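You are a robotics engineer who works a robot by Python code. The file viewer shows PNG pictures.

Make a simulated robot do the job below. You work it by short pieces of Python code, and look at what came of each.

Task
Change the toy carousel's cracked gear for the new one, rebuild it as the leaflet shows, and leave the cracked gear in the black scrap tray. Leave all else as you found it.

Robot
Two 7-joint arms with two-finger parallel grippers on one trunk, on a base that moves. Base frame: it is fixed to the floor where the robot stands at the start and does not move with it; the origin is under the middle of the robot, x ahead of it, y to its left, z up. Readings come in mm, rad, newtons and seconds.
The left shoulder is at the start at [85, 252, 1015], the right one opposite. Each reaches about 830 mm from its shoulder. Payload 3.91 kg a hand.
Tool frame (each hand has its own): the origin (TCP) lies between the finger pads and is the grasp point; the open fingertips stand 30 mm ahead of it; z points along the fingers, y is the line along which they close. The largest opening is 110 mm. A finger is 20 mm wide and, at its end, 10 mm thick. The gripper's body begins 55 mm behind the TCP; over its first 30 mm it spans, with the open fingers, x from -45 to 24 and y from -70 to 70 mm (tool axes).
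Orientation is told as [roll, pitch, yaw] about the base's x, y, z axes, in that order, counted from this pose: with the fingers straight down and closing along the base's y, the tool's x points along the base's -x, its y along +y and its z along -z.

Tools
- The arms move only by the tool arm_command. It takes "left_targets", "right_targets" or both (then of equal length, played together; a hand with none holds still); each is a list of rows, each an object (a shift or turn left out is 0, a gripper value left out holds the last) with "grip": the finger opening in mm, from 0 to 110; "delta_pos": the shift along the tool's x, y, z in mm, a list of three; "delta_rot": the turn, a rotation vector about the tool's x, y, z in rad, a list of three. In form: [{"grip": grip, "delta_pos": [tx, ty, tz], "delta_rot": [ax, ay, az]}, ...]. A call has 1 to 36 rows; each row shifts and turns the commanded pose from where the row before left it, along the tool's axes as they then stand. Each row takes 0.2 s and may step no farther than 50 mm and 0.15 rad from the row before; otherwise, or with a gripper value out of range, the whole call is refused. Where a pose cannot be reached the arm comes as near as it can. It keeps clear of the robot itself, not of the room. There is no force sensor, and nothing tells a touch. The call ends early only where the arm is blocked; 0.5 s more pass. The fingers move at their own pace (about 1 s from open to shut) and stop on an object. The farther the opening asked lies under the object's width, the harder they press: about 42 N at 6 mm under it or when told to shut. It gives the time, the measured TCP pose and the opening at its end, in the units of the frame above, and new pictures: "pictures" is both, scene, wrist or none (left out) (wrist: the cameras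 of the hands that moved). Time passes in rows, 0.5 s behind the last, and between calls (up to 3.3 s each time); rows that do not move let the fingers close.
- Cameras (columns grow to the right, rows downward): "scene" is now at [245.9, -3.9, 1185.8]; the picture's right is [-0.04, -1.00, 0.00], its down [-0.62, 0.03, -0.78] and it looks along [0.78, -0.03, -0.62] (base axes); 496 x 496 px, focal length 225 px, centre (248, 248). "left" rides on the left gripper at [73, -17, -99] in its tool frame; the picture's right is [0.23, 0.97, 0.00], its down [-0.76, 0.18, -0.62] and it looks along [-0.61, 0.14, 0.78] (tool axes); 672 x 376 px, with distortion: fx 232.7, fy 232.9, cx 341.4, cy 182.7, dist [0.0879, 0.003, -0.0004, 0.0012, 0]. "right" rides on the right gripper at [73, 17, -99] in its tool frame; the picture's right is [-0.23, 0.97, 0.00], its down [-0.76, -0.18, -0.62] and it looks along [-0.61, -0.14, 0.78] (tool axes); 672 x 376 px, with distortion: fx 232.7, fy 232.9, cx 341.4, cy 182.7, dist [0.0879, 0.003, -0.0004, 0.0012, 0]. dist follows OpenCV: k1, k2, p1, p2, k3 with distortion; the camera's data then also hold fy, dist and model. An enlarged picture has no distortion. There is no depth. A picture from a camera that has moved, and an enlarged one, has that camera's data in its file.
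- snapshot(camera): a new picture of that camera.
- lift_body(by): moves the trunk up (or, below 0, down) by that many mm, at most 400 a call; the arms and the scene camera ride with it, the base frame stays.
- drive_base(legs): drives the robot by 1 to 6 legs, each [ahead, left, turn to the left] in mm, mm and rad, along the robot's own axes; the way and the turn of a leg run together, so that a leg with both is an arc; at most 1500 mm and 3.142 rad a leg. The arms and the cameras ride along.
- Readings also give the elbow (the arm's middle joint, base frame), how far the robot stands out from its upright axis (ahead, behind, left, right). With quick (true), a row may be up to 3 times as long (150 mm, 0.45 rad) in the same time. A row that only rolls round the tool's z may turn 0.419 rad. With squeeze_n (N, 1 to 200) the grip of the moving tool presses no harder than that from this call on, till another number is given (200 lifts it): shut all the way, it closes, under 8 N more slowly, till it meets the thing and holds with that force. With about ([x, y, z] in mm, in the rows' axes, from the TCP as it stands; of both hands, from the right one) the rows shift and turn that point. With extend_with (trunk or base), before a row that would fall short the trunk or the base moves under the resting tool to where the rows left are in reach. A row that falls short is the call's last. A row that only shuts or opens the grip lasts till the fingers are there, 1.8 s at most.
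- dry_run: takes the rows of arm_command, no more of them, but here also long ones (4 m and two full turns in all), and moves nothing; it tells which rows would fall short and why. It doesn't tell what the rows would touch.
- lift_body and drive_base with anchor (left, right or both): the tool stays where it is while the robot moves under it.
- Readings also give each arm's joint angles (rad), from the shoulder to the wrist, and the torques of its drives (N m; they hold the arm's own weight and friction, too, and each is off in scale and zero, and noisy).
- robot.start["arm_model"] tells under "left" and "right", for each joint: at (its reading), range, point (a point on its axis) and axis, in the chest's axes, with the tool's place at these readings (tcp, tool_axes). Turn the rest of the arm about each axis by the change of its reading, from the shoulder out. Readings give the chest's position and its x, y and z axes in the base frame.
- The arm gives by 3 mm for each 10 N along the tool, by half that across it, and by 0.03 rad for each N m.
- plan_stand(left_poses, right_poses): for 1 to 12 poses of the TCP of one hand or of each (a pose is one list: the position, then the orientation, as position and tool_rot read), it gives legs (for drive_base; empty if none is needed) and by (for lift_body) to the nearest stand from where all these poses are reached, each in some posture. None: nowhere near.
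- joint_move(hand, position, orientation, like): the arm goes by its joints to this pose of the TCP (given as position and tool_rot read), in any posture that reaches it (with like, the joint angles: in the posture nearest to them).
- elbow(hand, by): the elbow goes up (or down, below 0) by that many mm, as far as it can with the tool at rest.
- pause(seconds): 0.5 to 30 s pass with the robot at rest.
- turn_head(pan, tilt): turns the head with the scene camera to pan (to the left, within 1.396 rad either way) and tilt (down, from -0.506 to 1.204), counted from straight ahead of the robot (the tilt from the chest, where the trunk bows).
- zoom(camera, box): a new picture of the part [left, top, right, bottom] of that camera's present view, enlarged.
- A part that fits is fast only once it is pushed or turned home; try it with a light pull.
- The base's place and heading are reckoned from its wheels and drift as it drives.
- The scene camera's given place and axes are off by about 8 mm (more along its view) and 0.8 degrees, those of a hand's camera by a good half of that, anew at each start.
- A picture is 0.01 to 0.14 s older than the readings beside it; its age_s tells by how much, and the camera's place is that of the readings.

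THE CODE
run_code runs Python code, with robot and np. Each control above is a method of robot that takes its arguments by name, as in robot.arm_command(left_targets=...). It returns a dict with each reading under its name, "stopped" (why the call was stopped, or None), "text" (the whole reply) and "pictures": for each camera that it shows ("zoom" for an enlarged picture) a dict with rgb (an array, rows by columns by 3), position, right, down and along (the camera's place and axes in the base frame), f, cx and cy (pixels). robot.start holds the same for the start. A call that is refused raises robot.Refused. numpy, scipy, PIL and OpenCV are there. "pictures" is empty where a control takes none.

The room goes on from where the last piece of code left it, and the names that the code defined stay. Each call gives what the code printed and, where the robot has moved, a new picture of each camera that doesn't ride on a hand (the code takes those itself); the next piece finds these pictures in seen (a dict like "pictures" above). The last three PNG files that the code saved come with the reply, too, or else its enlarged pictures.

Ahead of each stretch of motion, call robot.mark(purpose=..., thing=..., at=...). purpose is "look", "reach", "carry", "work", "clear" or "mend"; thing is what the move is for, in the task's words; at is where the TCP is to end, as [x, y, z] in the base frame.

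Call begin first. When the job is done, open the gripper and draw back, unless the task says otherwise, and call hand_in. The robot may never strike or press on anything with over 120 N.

Request:
begin()

```text
The code runs in /workdir/runs/start0.
time: 0.0
left_position: [454.9, 183.4, 932.0]
left_tool_rot: [-0.001, 0.0, 0.001]
left_grip_width: 110.0
left_joint angles: [2.03, 0.693, -1.042, 2.023, 1.658, -2.011, 1.319]
left_joint torques: [11.8, -0.28, 6.93, -0.98, 0.0, 0.08, 0.02]
left_elbow: [359.1, 445.0, 990.5]
right_position: [409.4, -137.0, 1001.6]
right_tool_rot: [0.001, 0.0, 0.001]
right_grip_width: 110.1
right_joint angles: [2.257, 0.574, -1.077, 2.039, -1.248, 2.011, -1.588]
right_joint torques: [13.66, 0.73, 4.98, -1.18, -0.08, -0.01, 0.31]
right_elbow: [377.2, -410.0, 1053.2]
trunk travel left (down, up): [-275.0, 239.0]
robot x, y, heading: [1.6, 0.8, -0.002]
stands out: [500.0, 319.0, 520.0, 485.0]
chest position: [67.3, 0.0, 1026.4]
chest axes: [[0.82, 0.0, -0.5723], [0.0, 1.0, 0.0], [0.5723, 0.0, 0.82]]
head pan, tilt: [-0.042, 0.672]
at 0 s; pictures: scene
```

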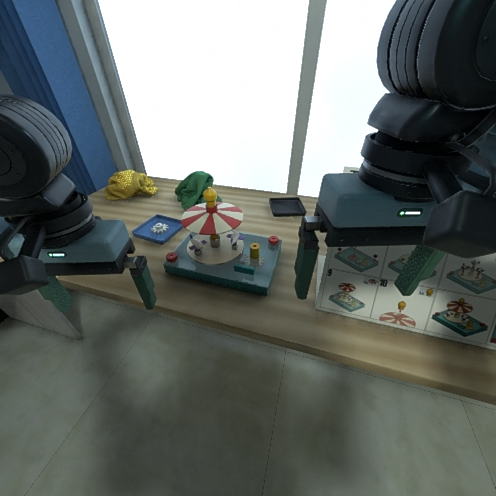

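```python
import numpy as np, cv2
from PIL import Image
print(robot.start.keys())
print(robot.start['text'])
print(robot.start['arm_model'])
def save(p,name):
    Image.fromarray(p['rgb']).save(name)
r=robot.zoom(camera='scene',box=[150,170,300,320]); save(r['pictures']['zoom'],'z1.png'); print(r['text'])
r=robot.snapshot(camera='left'); save(r['pictures']['left'],'l.png'); print(r['text'])
r=robot.snapshot(camera='right'); save(r['pictures']['right'],'r.png')
print({k:v for k,v in r['pictures']['right'].items() if k!='rgb'})
```

```text
dict_keys(['stopped', 'text', 'time', 'left_position', 'left_tool_rot', 'left_grip_width', 'left_joint angles', 'left_joint torques', 'left_elbow', 'right_position', 'right_tool_rot', 'right_grip_width', 'right_joint angles', 'right_joint torques', 'right_elbow', 'trunk travel left (down, up)', 'robot x, y, heading', 'stands out', 'chest position', 'chest axes', 'head pan, tilt', 'pictures', 'arm_model'])
time: 0.0
left_position: [454.9, 183.4, 932.0]
left_tool_rot: [-0.001, 0.0, 0.001]
left_grip_width: 110.0
left_joint angles: [2.03, 0.693, -1.042, 2.023, 1.658, -2.011, 1.319]
left_joint torques: [11.8, -0.28, 6.93, -0.98, 0.0, 0.08, 0.02]
left_elbow: [359.1, 445.0, 990.5]
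right_position: [409.4, -137.0, 1001.6]
right_tool_rot: [0.001, 0.0, 0.001]
right_grip_width: 110.1
right_joint angles: [2.257, 0.574, -1.077, 2.039, -1.248, 2.011, -1.588]
right_joint torques: [13.66, 0.73, 4.98, -1.18, -0.08, -0.01, 0.31]
right_elbow: [377.2, -410.0, 1053.2]
trunk travel left (down, up): [-275.0, 239.0]
robot x, y, heading: [1.6, 0.8, -0.002]
stands out: [500.0, 319.0, 520.0, 485.0]
chest position: [67.3, 0.0, 1026.4]
chest axes: [[0.82, 0.0, -0.5723], [0.0, 1.0, 0.0], [0.5723, 0.0, 0.82]]
head pan, tilt: [-0.042, 0.672]
{'left': {'at': [2.02982, 0.69307, -1.04126, 2.02319, 1.65789, -2.0101, 1.31877], 'range': [[-1.15192, 2.96706], [-0.40143, 2.56563], [-2.56563, 2.56563], [0.03491, 2.51327], [-2.86234, 2.86234], [-2.00713, 2.00713], [-3.00197, 3.00197]], 'point': [[20.0, 182.0, 0.0], [20.0, 252.0, 0.0], [88.9, 315.8, 34.0], [257.6, 444.7, 134.4], [274.1, 367.1, 199.7], [261.9, 184.0, 299.5], [293.4, 184.0, 254.4]], 'axis': [[0.0, -1.0, 0.0], [-0.4431, 0.0, 0.8965], [-0.6897, -0.6389, -0.3409], [0.6717, -0.3886, -0.6307], [0.0582, 0.8764, -0.478], [-0.7941, -0.2495, -0.5542], [-0.5723, 0.0, 0.8201]], 'slides': [False, False, False, False, False, False, False], 'tcp': [370.6, 184.0, 143.7], 'tool_axes': [[-0.8201, -0.0001, -0.5723], [-0.0001, 1.0, -0.0001], [0.5723, 0.0, -0.8201]]}, 'right': {'at': [2.25758, 0.57386, -1.07757, 2.03837, -1.24808, 2.00992, -1.58808], 'range': [[-1.15192, 2.96706], [-0.40143, 2.56563], [-2.56563, 2.56563], [0.03491, 2.51327], [-2.86234, 2.86234], [-2.00713, 2.00713], [-3.00197, 3.00197]], 'point': [[20.0, -182.0, 0.0], [20.0, -252.0, 0.0], [84.8, -306.2, 53.2], [238.2, -410.5, 197.3], [233.9, -326.1, 255.7], [185.7, -137.0, 330.4], [217.2, -137.0, 285.3]], 'axis': [[0.0, -1.0, 0.0], [0.634, 0.0, -0.7733], [0.6494, -0.5429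, 0.5324], [-0.7572, -0.3977, 0.5181], [-0.2306, 0.905, 0.3575], [-0.8197, 0.0173, -0.5725], [0.5726, 0.0, -0.8199]], 'slides': [False, False, False, False, False, False, False], 'tcp': [294.5, -137.0, 174.6], 'tool_axes': [[-0.8199, 0.0, -0.5726], [0.0, 1.0, 0.0], [0.5726, 0.0, -0.8199]]}}
3.31 times; it has an f, cx and cy of its own
taken
{'position': array([ 336.1, -120.5, 1100.8]), 'right': array([ 2.266e-01,  9.740e-01, -5.000e-04]), 'down': array([ 0.7622, -0.177 ,  0.6228]), 'along': array([ 0.6065, -0.1415, -0.7825]), 'f': 232.7, 'cx': 341.4, 'cy': 182.7, 'fy': 232.9, 'dist': array([ 0.0879,  0.003 , -0.0004,  0.0012,  0.    ]), 'model': 'radial', 'age_s': 0.025}
at 0 s; pictures: z1.png, l.png, r.png
```

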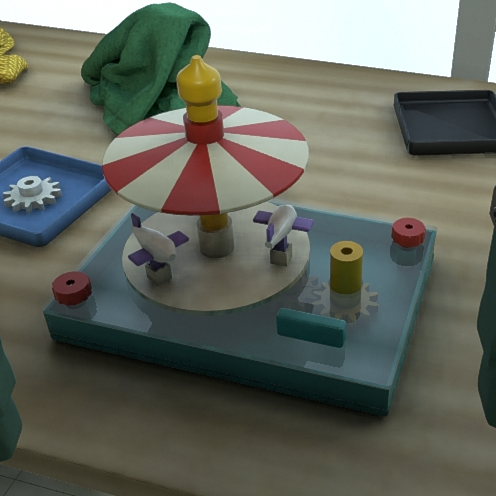

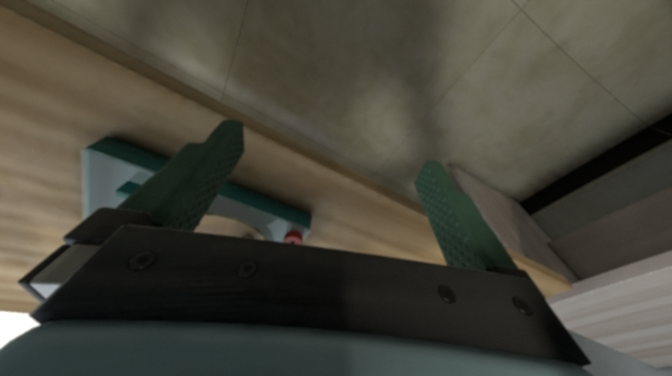

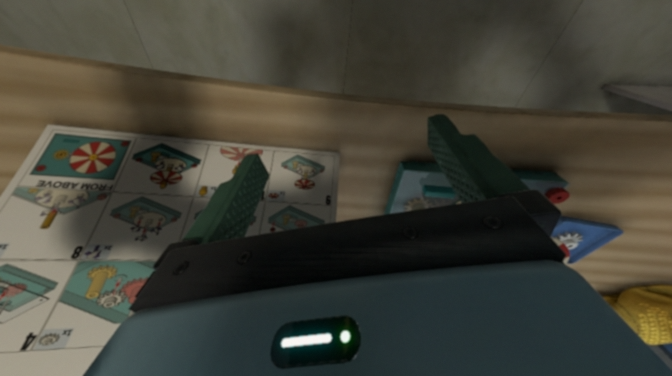

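```python
r=robot.zoom(camera='scene',box=[310,200,496,386]); save(r['pictures']['zoom'],'z1.png'); print(r['text'])
r=robot.zoom(camera='right',box=[0,110,200,376]); Image.fromarray(r['pictures']['zoom']['rgb'][::-1,::-1]).save('z2.png'); print(r['text'])
r=robot.zoom(camera='right',box=[140,110,360,290]); Image.fromarray(r['pictures']['zoom']['rgb'][::-1,::-1]).save('z3.png'); print(r['text'])
print({k:v for k,v in robot.start['pictures']['scene'].items() if k!='rgb'})
```

```text
2.67 times; it has an f, cx and cy of its own
1.52 times; it has an f, cx and cy of its own
2.13 times; it has an f, cx and cy of its own
{'position': array([ 245.9,   -3.9, 1185.8]), 'right': array([-0.0417, -0.9991,  0.    ]), 'down': array([-0.6226,  0.026 , -0.7821]), 'along': array([ 0.7814, -0.0326, -0.6231]), 'f': 224.9, 'cx': 248.0, 'cy': 248.0, 'age_s': 0.026}
at 0 s; pictures: z1.png, z2.png, z3.png
```

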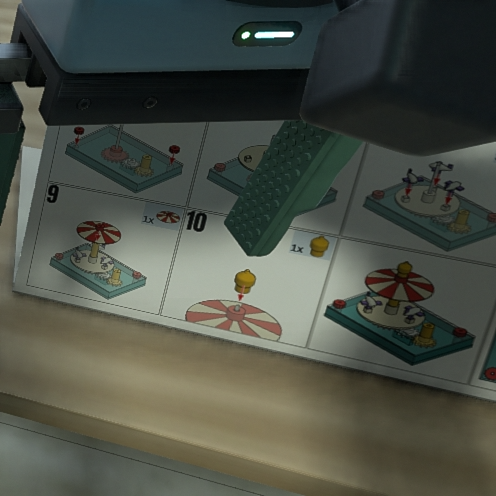

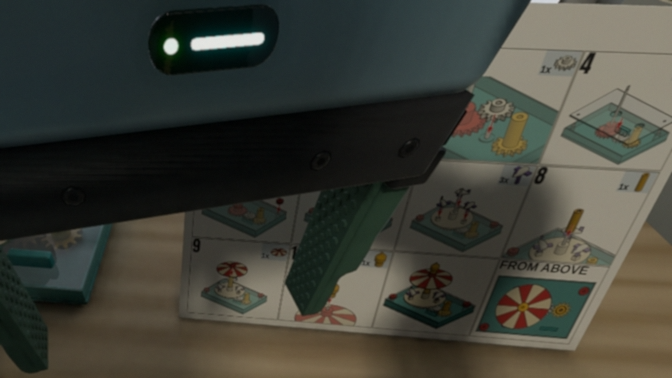

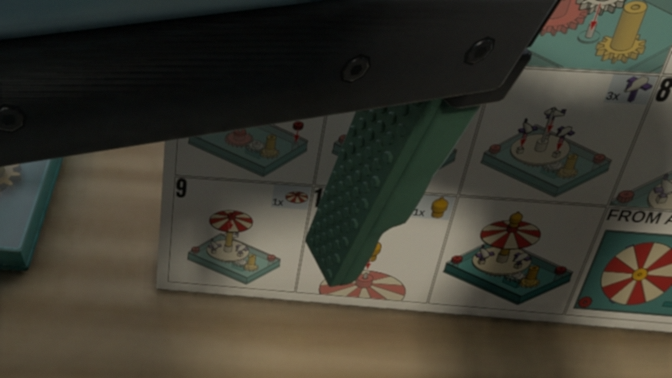

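```python
from scipy.spatial.transform import Rotation as Rot
def ray(p,u,v):
    f=p['f']; fy=p.get('fy',f)
    if p.get('dist') is not None and np.any(np.array(p['dist'])!=0):
        K=np.array([[f,0,p['cx']],[0,fy,p['cy']],[0,0,1.]])
        x,y=cv2.undistortPointsIter(np.array([[[u,v]]],float),K,np.array(p['dist'],float),None,None,(cv2.TERM_CRITERIA_COUNT|cv2.TERM_CRITERIA_EPS,50,1e-9))[0,0]
    else:
        x=(u-p['cx'])/f; y=(v-p['cy'])/fy
    d=x*np.array(p['right'])+y*np.array(p['down'])+np.array(p['along'])
    return np.array(p['position'],float), d/np.linalg.norm(d)
def proj(p,X):
    X=np.atleast_2d(np.array(X,float))-np.array(p['position'])
    z=X@np.array(p['along']); x=X@np.array(p['right'])/z; y=X@np.array(p['down'])/z
    if p.get('dist') is not None:
        k1,k2,p1,p2,k3=p['dist']; r2=x*x+y*y; s=1+k1*r2+k2*r2*r2+k3*r2**3
        x,y=x*s+2*p1*x*y+p2*(r2+2*x*x), y*s+p1*(r2+2*y*y)+2*p2*x*y
    return np.stack([p['f']*x+p['cx'],p.get('fy',p['f'])*y+p['cy']],1).squeeze()
def onz(p,u,v,z):
    o,d=ray(p,u,v); return o+d*(z-o[2])/d[2]
def tri(*obs):
    A=np.zeros((3,3)); b=np.zeros(3); R=[]
    for p,u,v in obs:
        o,d=ray(p,u,v); M=np.eye(3)-np.outer(d,d); A+=M; b+=M@o; R.append((o,M))
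    X=np.linalg.solve(A,b)
    return X.round(1),[round(float(np.linalg.norm(M@(X-o))),1) for o,M in R]
def zoom(cam,box,name,flip=False):
    p=robot.zoom(camera=cam,box=box)['pictures']['zoom']
    Image.fromarray(p['rgb'][::-1,::-1] if flip else p['rgb']).save(name); return p
def snap(cam,name=None):
    p=robot.snapshot(camera=cam)['pictures'][cam]
    if name: save(p,name)
    return p
np.set_printoptions(suppress=True,precision=3)
S0=snap('scene'); L0=snap('left'); R0=snap('right')
Zs=zoom('scene',[150,170,300,320],'z1.png')
Zl=zoom('left',[60,110,330,260],'z2.png')
Zr=zoom('right',[370,130,640,280],'z3.png')
```

```text
at 0 s; pictures: z1.png, z2.png, z3.png
```

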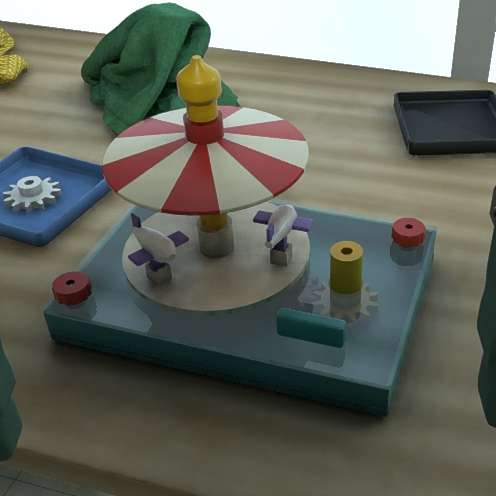

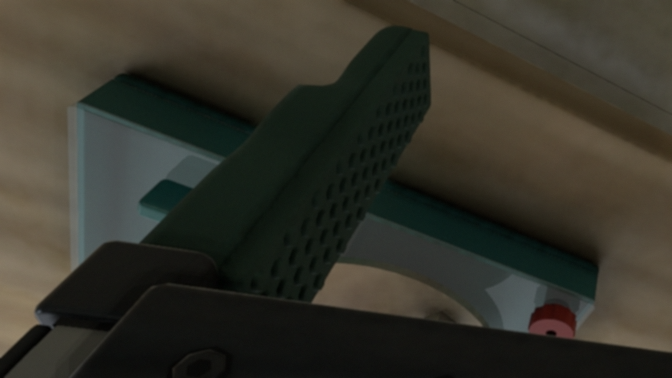

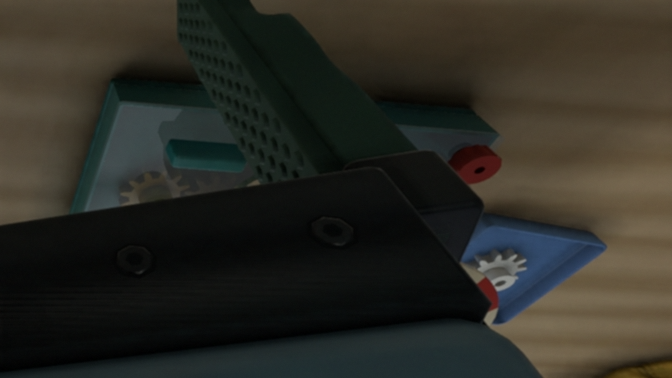

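```python
print('red knob top',tri((Zs,71,281),(Zl,551,333),(Zr,479,170)))
print('base FR bottom',tri((Zs,387,416),(Zl,124,73),(Zr,112,80)))
print('base FR top',tri((Zs,389,390),(Zl,72,106),(Zr,120,100)))
print('base FL top',tri((Zs,44,311),(Zl,595,303),(Zr,500,135)))
print('base FL bot',tri((Zs,53,340),(Zl,599,264),(Zr,472,110)))
print('new gear top',tri((Zs,30,182),(Zr,501,283)))
```

```text
red knob top (array([684.2, 164.9, 808.5]), [11.6, 3.0, 10.2])
base FR bottom (array([581.2, -67.5, 766.3]), [7.7, 1.0, 7.3])
base FR top (array([578.6, -67.4, 797.1]), [7.7, 3.0, 9.6])
base FL top (array([675.1, 188.2, 787.6]), [10.8, 3.1, 9.8])
base FL bot (array([673. , 187.3, 758.3]), [10.8, 3.3, 8.3])
new gear top (array([913.8, 277.6, 752.7]), [10.1, 10.1])
at 0 s; pictures: none, as the robot has not moved
```

```python
Z=762
for n,(u,v) in dict(edgeL=(85,290),edgeM=(250,338),edgeR=(495,402),backL=(140,176),backR=(320,198),leafBL=(316,309),leafBR=(495,348),blue1=(132,235),blue2=(161,243),blue3=(183,222),blue4=(157,215),blk1=(269,200),blk2=(274,216),blk3=(306,215),blk4=(299,199),green=(195,203),yellow=(130,196)).items():
    print(n,onz(S0,u,v,Z).round())
for n,(u,v) in dict(FL=(44,311),FR=(389,390),BR=(437,229),BL=(133,205)).items():
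    print(n,onz(Zs,u,v,Z+30).round())
Image.fromarray(S0['rgb']).resize((1488,1488),Image.LANCZOS).save('s.png')
```

```text
edgeL [629. 380. 762.]
edgeM [487. -18. 762.]
edgeR [ 359. -411.  762.]
backL [1384.  495.  762.]
backR [1101. -342.  762.]
leafBL [ 550. -170.  762.]
leafBR [ 446. -492.  762.]
blue1 [861. 349. 762.]
blue2 [814. 243. 762.]
blue3 [934. 198. 762.]
blue4 [988. 303. 762.]
blk1 [1092. -126.  762.]
blk2 [ 962. -130.  762.]
blk3 [ 965. -249.  762.]
blk4 [1096. -252.  762.]
green [1078.  176.  762.]
yellow [1154.  461.  762.]
FL [682. 197. 792.]
FR [591. -63. 792.]
BR [ 777. -127.  792.]
BL [826. 150. 792.]
at 0 s; pictures: s.png
```

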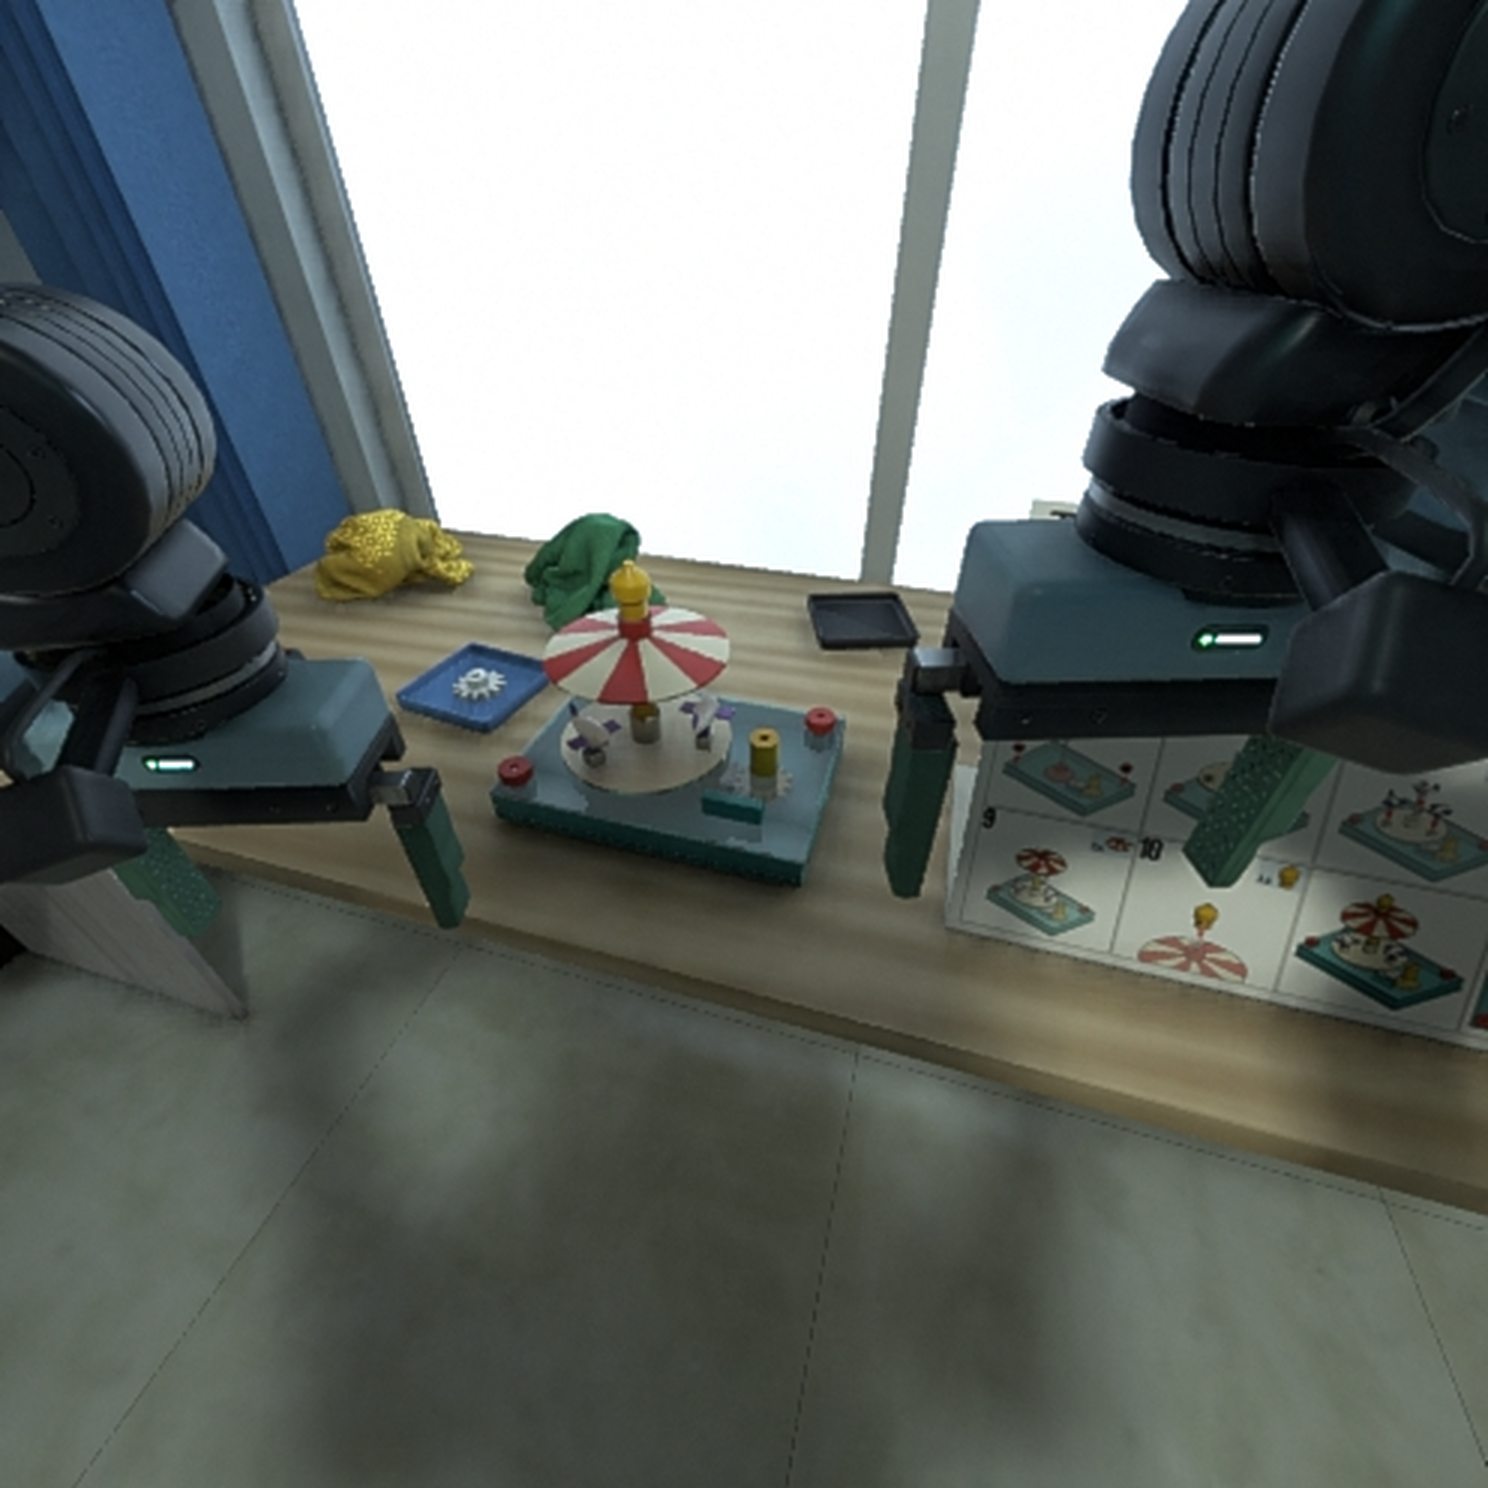

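```python
R_home=np.array([[-1,0,0],[0,1,0],[0,0,-1.]])
def rpy2R(rpy): return Rot.from_euler('xyz',rpy).as_matrix()@R_home
def R2rpy(R): return Rot.from_matrix(R@R_home.T).as_euler('xyz')
state=dict(robot.start)
def upd(r):
    global state
    for k,v in r.items():
        if k not in('pictures',): state[k]=v
    return r
def pose(h): return np.array(state[h+'_position'],float), rpy2R(state[h+'_tool_rot'])
AM=robot.start['arm_model']
def fk(h,q,chest=None):
    m=AM[h]; R=np.eye(3); t=np.zeros(3); pts=[]; axs=[]
    for i in range(7):
        a=np.array(m['axis'][i]); a=a/np.linalg.norm(a); p=np.array(m['point'][i])
        pts.append(R@p+t); axs.append(R@a)
        Ri=Rot.from_rotvec(a*(q[i]-m['at'][i])).as_matrix()
        t=t+R@(p-Ri@p); R=R@Ri
    tcp=R@np.array(m['tcp'])+t; Rt=R@np.array(m['tool_axes']).T
    if chest is None: chest=(np.array(state['chest position']),np.array(state['chest axes']).T)
    c,C=chest
    return C@tcp+c, C@Rt, np.array(pts)@C.T+c, np.array(axs)@C.T
for h in('left','right'):
    p,R,pts,axs=fk(h,state[h+'_joint angles']); print(p,R2rpy(R)); print(pts.round())
# leaflet left edge
n=np.array([np.cos(np.radians(-18.3)),np.sin(np.radians(-18.3)),0]); tt=np.array([-n[1],n[0],0])
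b=onz(S0,316,309,762); o,d=ray(S0,344.5,167); X=o+d*((b-o)@tt)/(d@tt); print('leaflet BL',b@n,b@tt,'TL',X@n,X@tt,X[2])
print(robot.dry_run(right_targets=[dict(delta_pos=[-20,130,0])])['text'])
print(robot.dry_run(right_targets=[dict(delta_pos=[100,-170,130])])['text'])
```

```text
[453.376 184.164 931.996] [0.001 0.001 0.   ]
[[  84.  182. 1015.]
 [  84.  252. 1015.]
 [ 160.  316. 1003.]
 [ 355.  445.  989.]
 [ 406.  367. 1033.]
 [ 454.  184. 1122.]
 [ 454.  184. 1067.]]
[ 408.569 -137.224 1000.95 ] [-0.001 -0.     0.   ]
[[  84. -182. 1015.]
 [  84. -252. 1015.]
 [ 167. -306. 1021.]
 [ 376. -411. 1052.]
 [ 405. -326. 1102.]
 [ 409. -137. 1191.]
 [ 409. -137. 1136.]]
leaflet BL 575.895920103315 11.253789529513387 TL 729.0278149604958 11.253789529513426 1030.3272054998404
every row is in reach
right hand would fall short: row 1 (row 1: joint 4 at its end (1 is at the shoulder); short by 48.0 mm and 0.0 rad; the last pose is in reach with the trunk moved by -100.0 mm; with extend_with the robot looks for a place from which the rows are in reach)
at 0 s; pictures: scene
```

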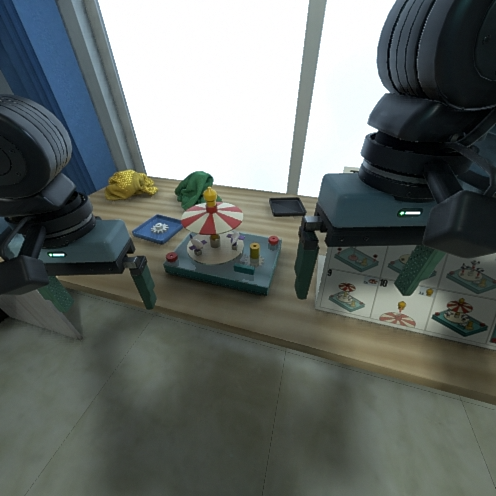

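```python
def rows_to(p0,R0,wps,step=40.,rstep=0.13):
    """wps: list of dict(p=,R=,grip=,n=,step=) absolute; returns rows"""
    rows=[]; p=p0.copy(); R=R0.copy()
    for w in wps:
        p1=np.array(w.get('p',p),float); R1=w.get('R',R)
        rv=Rot.from_matrix(R.T@R1).as_rotvec()
        nrow=w.get('n') or max(1,int(np.ceil(max(np.linalg.norm(p1-p)/w.get('step',step),np.linalg.norm(rv)/w.get('rstep',rstep))-1e-6)))
        pa,Ra=p.copy(),R.copy()
        for i in range(1,nrow+1):
            pi=pa+(p1-pa)*i/nrow; Ri=Ra@Rot.from_rotvec(rv*i/nrow).as_matrix()
            row=dict(delta_pos=[float(x) for x in R.T@(pi-p)],delta_rot=[float(x) for x in Rot.from_matrix(R.T@Ri).as_rotvec()])
            if 'grip' in w: row['grip']=float(w['grip'])
            rows.append(row); p,R=pi,Ri
    return rows,p,R
def show(r,hs=('left','right')):
    if r.get('stopped'): print('STOPPED',r['stopped'])
    for h in hs:
        print(h,np.array(state[h+'_position']),np.array(state[h+'_tool_rot']),'grip',state[h+'_grip_width'],'q',np.array(state[h+'_joint angles']).round(2),'elb',np.array(state[h+'_elbow']).round())
robot.mark(purpose='look',thing='leaflet',at=[430,-7,1010])
p,R=pose('right')
rows,_,_=rows_to(p,R,[dict(p=[430,-7,1010],R=R_home)])
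print(robot.dry_run(right_targets=rows)['text'])
r=upd(robot.arm_command(right_targets=rows,pictures='both')); show(r); print(r['text'])
S1=r['pictures']['scene']; R1=r['pictures']['right']; save(R1,'r.png')
Z1=zoom('scene',[300,150,496,346],'z1.png')
```

```text
every row is in reach
left [454.9 183.3 932.1] [-0.001  0.     0.001] grip 110.0 q [ 2.03  0.69 -1.04  2.02  1.66 -2.01  1.32] elb [358. 446. 988.]
right [ 430.8   -5.4 1010.1] [-0.001  0.002  0.001] grip 110.1 q [ 2.51  0.24 -1.37  1.72 -1.21  1.79 -1.59] elb [ 396. -304. 1121.]
time: 1.3
left_position: [454.9, 183.3, 932.1]
left_tool_rot: [-0.001, 0.0, 0.001]
left_grip_width: 110.0
left_joint angles: [2.033, 0.691, -1.04, 2.023, 1.662, -2.012, 1.319]
left_joint torques: [11.25, 0.06, 6.73, -0.81, 0.05, 0.1, 0.03]
left_elbow: [358.3, 445.5, 988.3]
right_position: [430.8, -5.4, 1010.1]
right_tool_rot: [-0.001, 0.002, 0.001]
right_grip_width: 110.1
right_joint angles: [2.506, 0.239, -1.372, 1.716, -1.21, 1.789, -1.593]
right_joint torques: [14.47, 2.77, 6.16, -1.52, -0.18, -0.07, 0.35]
right_elbow: [395.5, -303.8, 1120.6]
right joints allow a turn about the tool's z of: [4.712, -1.396]
trunk travel left (down, up): [-275.0, 239.0]
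robot x, y, heading: [1.6, 0.8, -0.002]
stands out: [500.0, 319.0, 520.0, 363.0]
chest position: [68.9, 0.0, 1026.1]
chest axes: [[0.8193, 0.0, -0.5734], [0.0001, 1.0, 0.0], [0.5734, -0.0001, 0.8193]]
head pan, tilt: [-0.042, 0.672]
at 1 s; pictures: scene, r.png, z1.png
```

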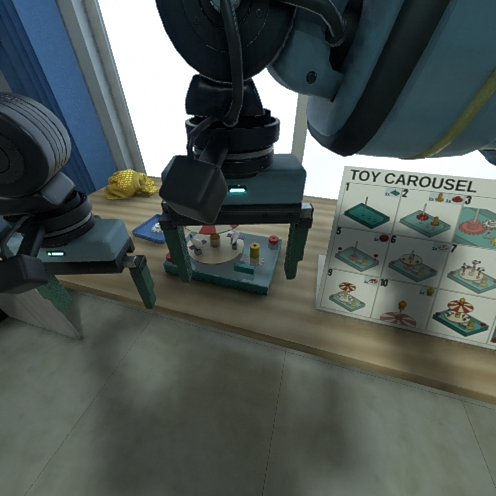

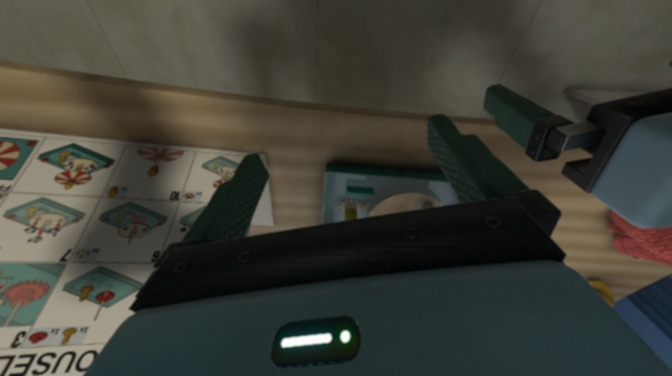

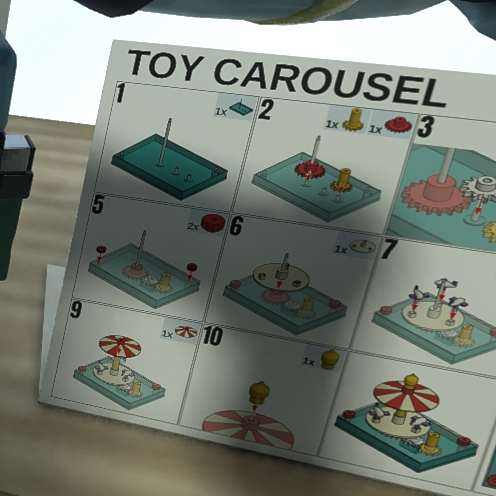

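```python
robot.mark(purpose='look',thing='leaflet',at=[430,-7,1010])
r=upd(robot.turn_head(pan=-0.65,tilt=0.6)); S2=r['pictures']['scene']
print(r['text'])
def st(s,t,z): return s*n+t*tt+np.array([0,0,z])
print(proj(S2,[st(576,11,762),st(729,11,1030),st(729,-420,1030),st(576,-420,762)]))
```

```text
time: 2.7
left_position: [454.9, 183.4, 932.0]
left_tool_rot: [-0.001, 0.0, 0.001]
left_grip_width: 110.0
left_joint angles: [2.033, 0.693, -1.038, 2.023, 1.662, -2.012, 1.319]
left_joint torques: [11.75, -0.29, 6.8, -1.08, 0.01, 0.04, 0.04]
left_elbow: [357.9, 443.7, 992.3]
right_position: [429.8, -6.1, 1011.5]
right_tool_rot: [0.001, 0.0, 0.001]
right_grip_width: 110.1
right_joint angles: [2.505, 0.243, -1.372, 1.719, -1.211, 1.787, -1.593]
right_joint torques: [14.68, 2.42, 6.04, -1.71, -0.12, -0.03, 0.29]
right_elbow: [397.0, -302.5, 1126.9]
trunk travel left (down, up): [-275.0, 239.0]
robot x, y, heading: [1.6, 0.8, -0.002]
stands out: [500.0, 319.0, 520.0, 364.0]
chest position: [69.0, 0.0, 1026.1]
chest axes: [[0.8193, 0.0, -0.5734], [0.0, 1.0, 0.0], [0.5734, 0.0, 0.8193]]
head pan, tilt: [-0.648, 0.6]
[[201.93  323.701]
 [175.585 186.02 ]
 [344.61  168.186]
 [357.45  281.467]]
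at 3 s; pictures: scene
```

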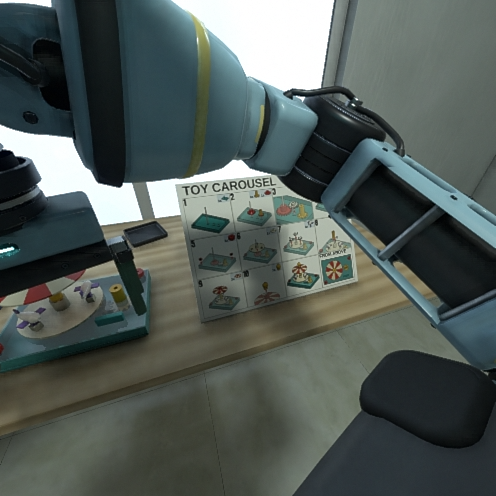

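```python
def zbig(cam,box,name,k=2,flip=False):
    p=robot.zoom(camera=cam,box=box)['pictures']['zoom']
    im=p['rgb'][::-1,::-1] if flip else p['rgb']
    Image.fromarray(im).resize((int(im.shape[1]*k),int(im.shape[0]*k)),Image.BICUBIC).save(name); return p
a=zbig('scene',[180,180,272,272],'z1.png')
a=zbig('scene',[255,180,347,272],'z2.png')
a=zbig('scene',[275,218,360,303],'z3.png')
```

```text
at 3 s; pictures: z1.png, z2.png, z3.png
```

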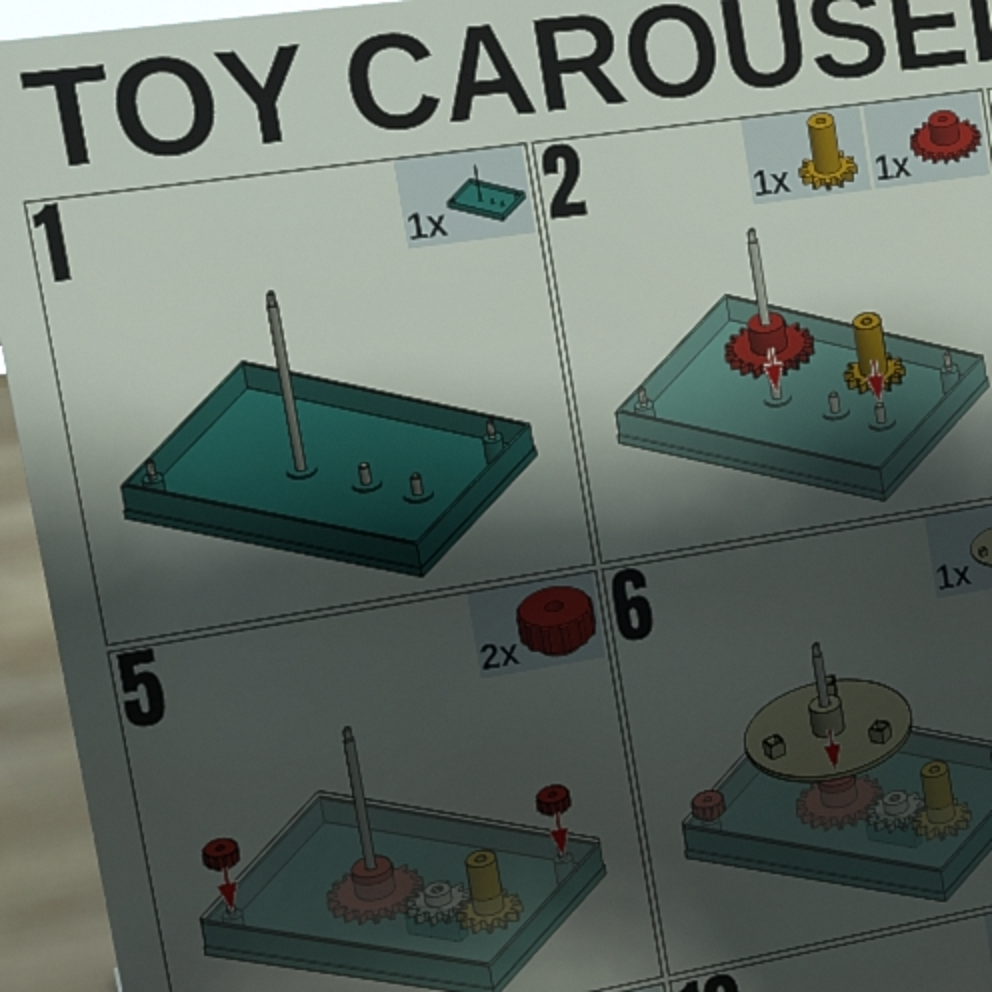

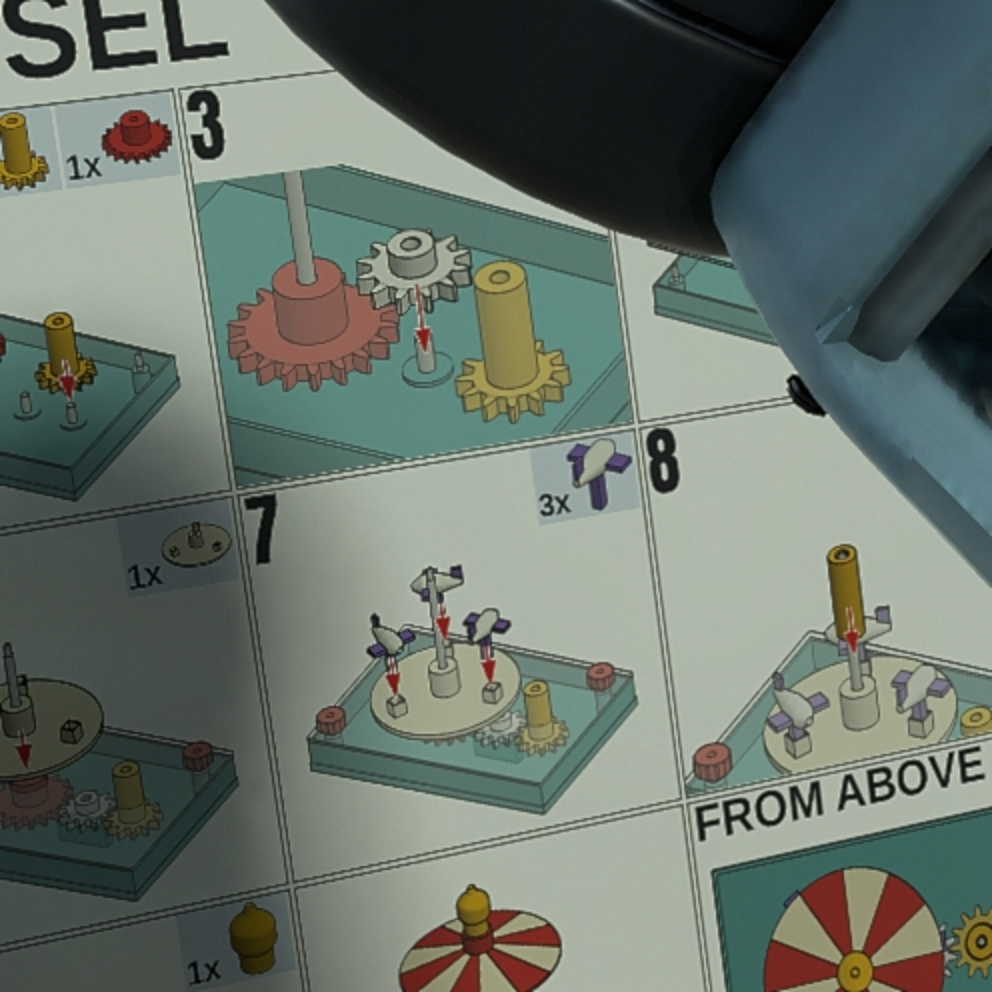

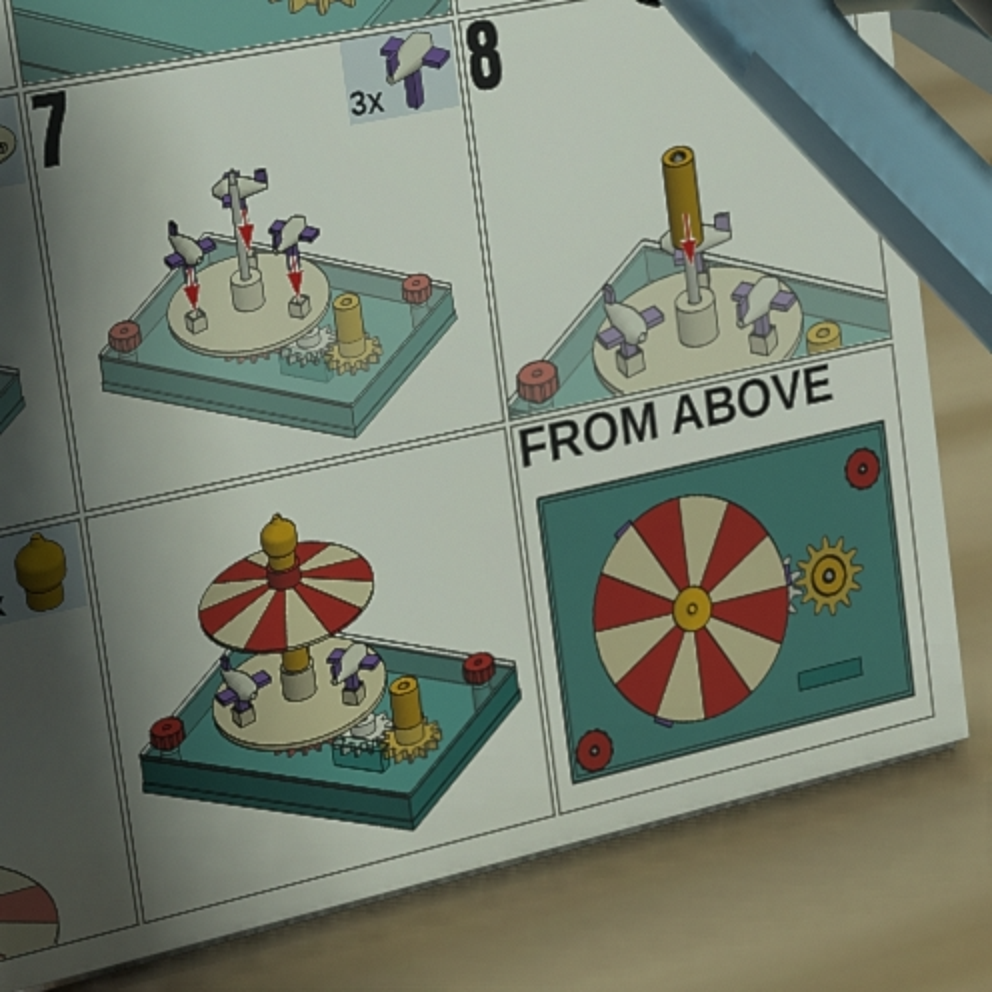

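```python
a=zbig('scene',[190,228,290,328],'z1.png')
a=zbig('scene',[232,225,287,280],'z2.png')
Zc2=zbig('scene',[0,245,160,385],'z3.png')
```

```text
at 3 s; pictures: z1.png, z2.png, z3.png
```

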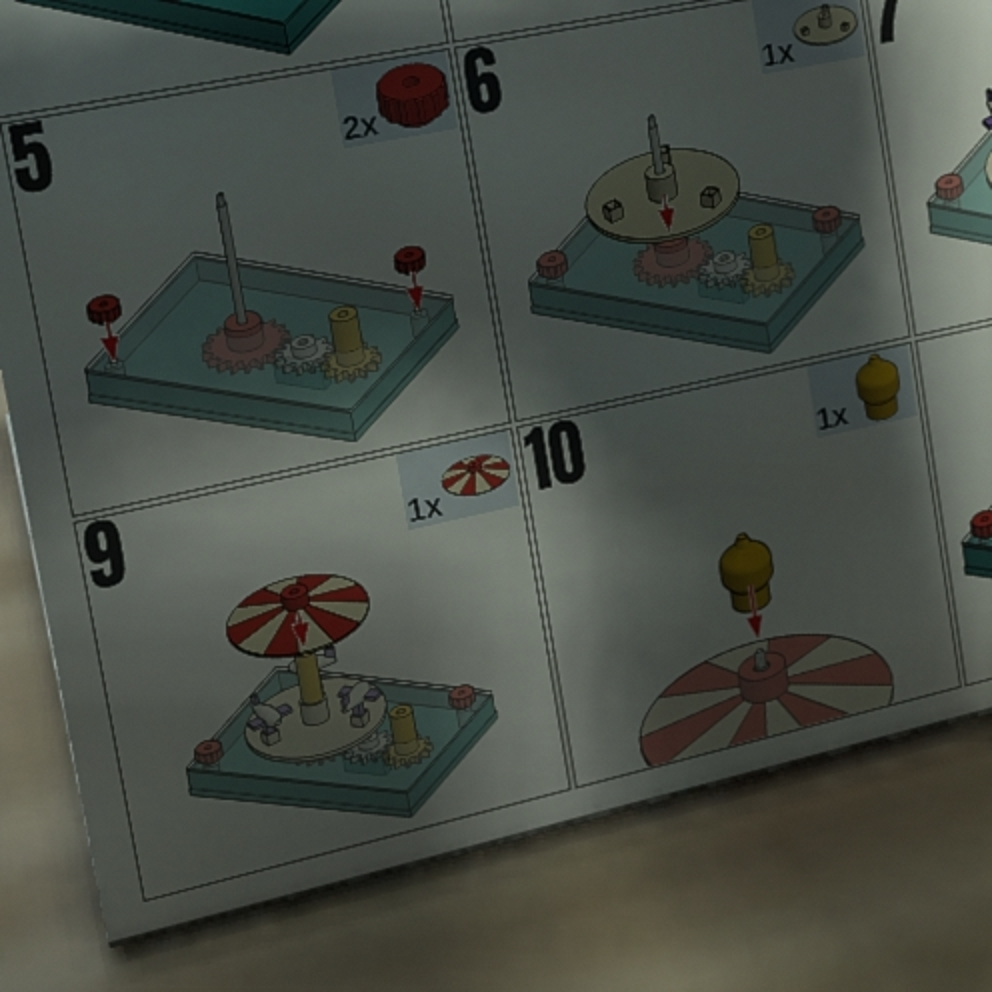

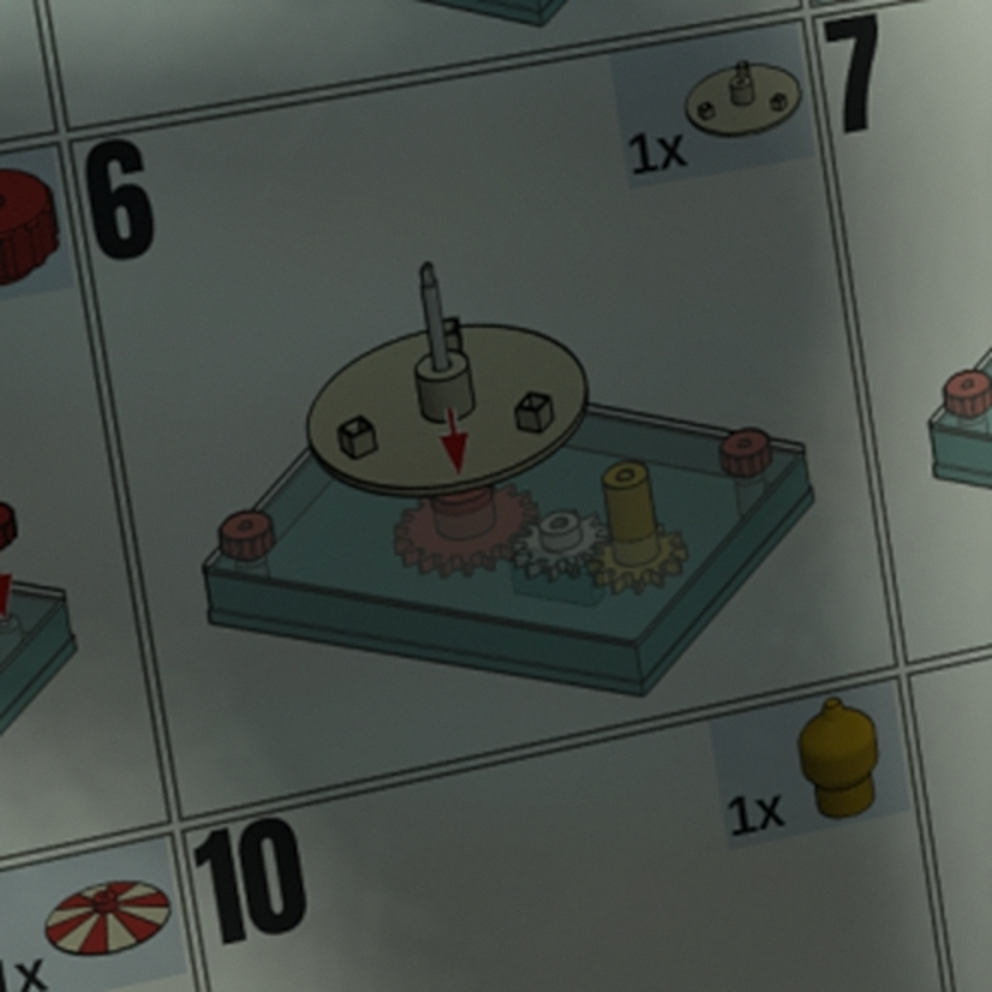

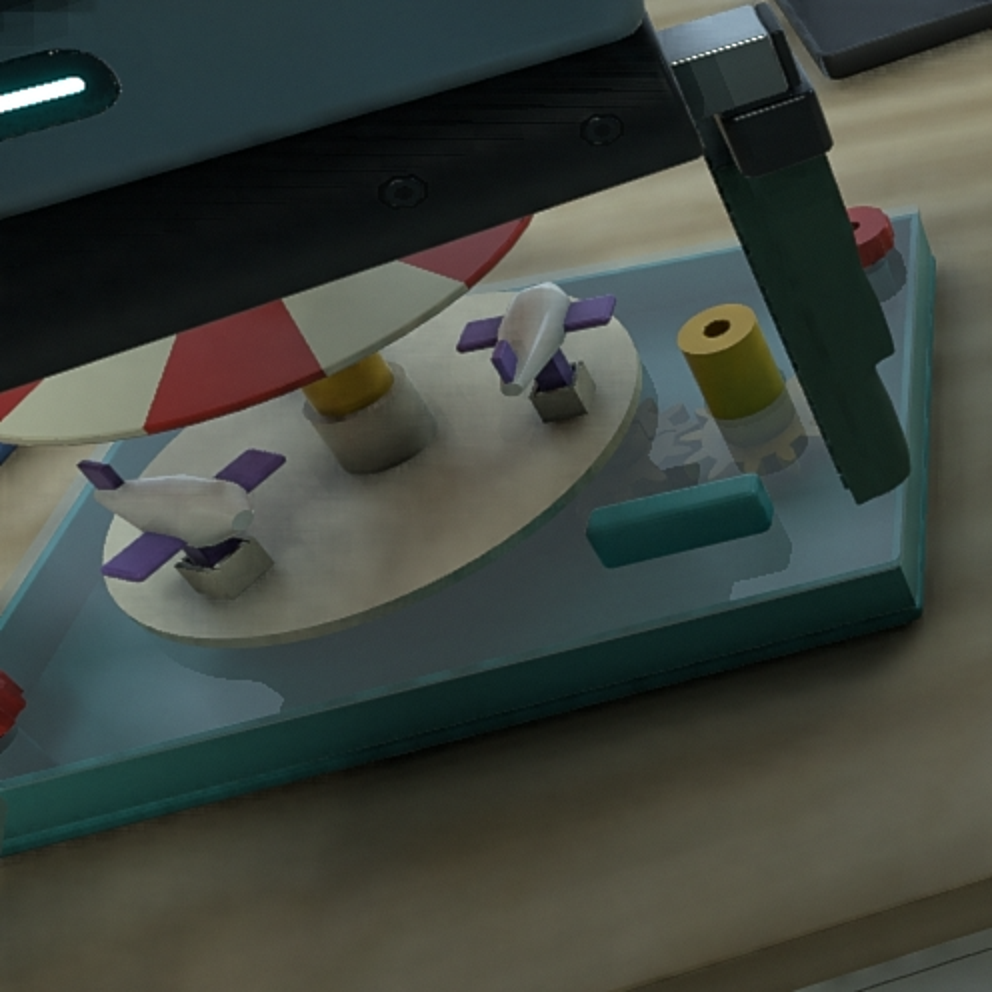

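```python
def ST(X): return np.array([X@n,X@tt,X[2]]).round(1)
def zat(p,u,v,xy):
    o,d=ray(p,u,v); k=((np.array(xy[:2])-o[:2])@d[:2])/(d[:2]@d[:2]); X=o+k*d
    return round(X[2],1), round(float(np.linalg.norm(X[:2]-xy[:2])),1)
def wid(p,u1,v1,u2,v2,X):
    o,d1=ray(p,u1,v1); o,d2=ray(p,u2,v2); return round(float(np.linalg.norm(X-o)*np.linalg.norm(d1-d2)),1)
Image.fromarray(Zs['rgb']).resize((1488,1488),Image.BICUBIC).save('z1.png')
C=onz(Zs,216.5,247,803); print('axis',C,ST(C))
for nm,(u,v) in dict(hubtop=(215,224),canopy_rim=(206,157),canhub_bot=(205,133),canhub_top=(203,118),bulb_bot=(201,100),tip=(197,57)).items(): print(nm,zat(Zs,u,v,C))
print('plat dia',wid(Zs,122,258,310,248,C),'hub',wid(Zs,199,240,234,238,C),'canopy',wid(Zs,102,165,308,150,C+[0,0,100]),'canhub',wid(Zs,184,127,223,125,C+[0,0,120]),'bulb',wid(Zs,177,82,221,80,C+[0,0,145]),'neck',wid(Zs,186,112,217,110,C+[0,0,130]))
for nm,(u,v,z) in dict(nutL=(71,281,806),nutR=(409,225,806),tab1=(278,312,808),tab2=(346,322,808),yel=(346,248,830),newgear=(30,182,782)).items(): X=onz(Zs,u,v,z); print(nm,X.round(),ST(X))
```

```text
axis [744.438  65.94  803.   ] [686.1 296.4 803. ]
hubtop (np.float64(826.8), 0.9)
canopy_rim (np.float64(890.4), 0.2)
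canhub_bot (np.float64(911.1), 1.1)
canhub_top (np.float64(923.6), 0.9)
bulb_bot (np.float64(938.2), 0.9)
tip (np.float64(971.1), 1.5)
plat dia 155.7 hub 29.2 canopy 154.0 canhub 28.7 bulb 31.3 neck 22.5
nutL [701. 177. 806.] [610.3 388.2 806. ]
nutR [765. -99. 806.] [757.4 145.9 806. ]
tab1 [656.  13. 808.] [618.9 218.8 808. ]
tab2 [643. -37. 808.] [622.3 167.3 808. ]
yel [704. -40. 830.] [680.8 182.9 830. ]
newgear [886. 264. 782.] [758.6 528.5 782. ]
at 3 s; pictures: z1.png
```

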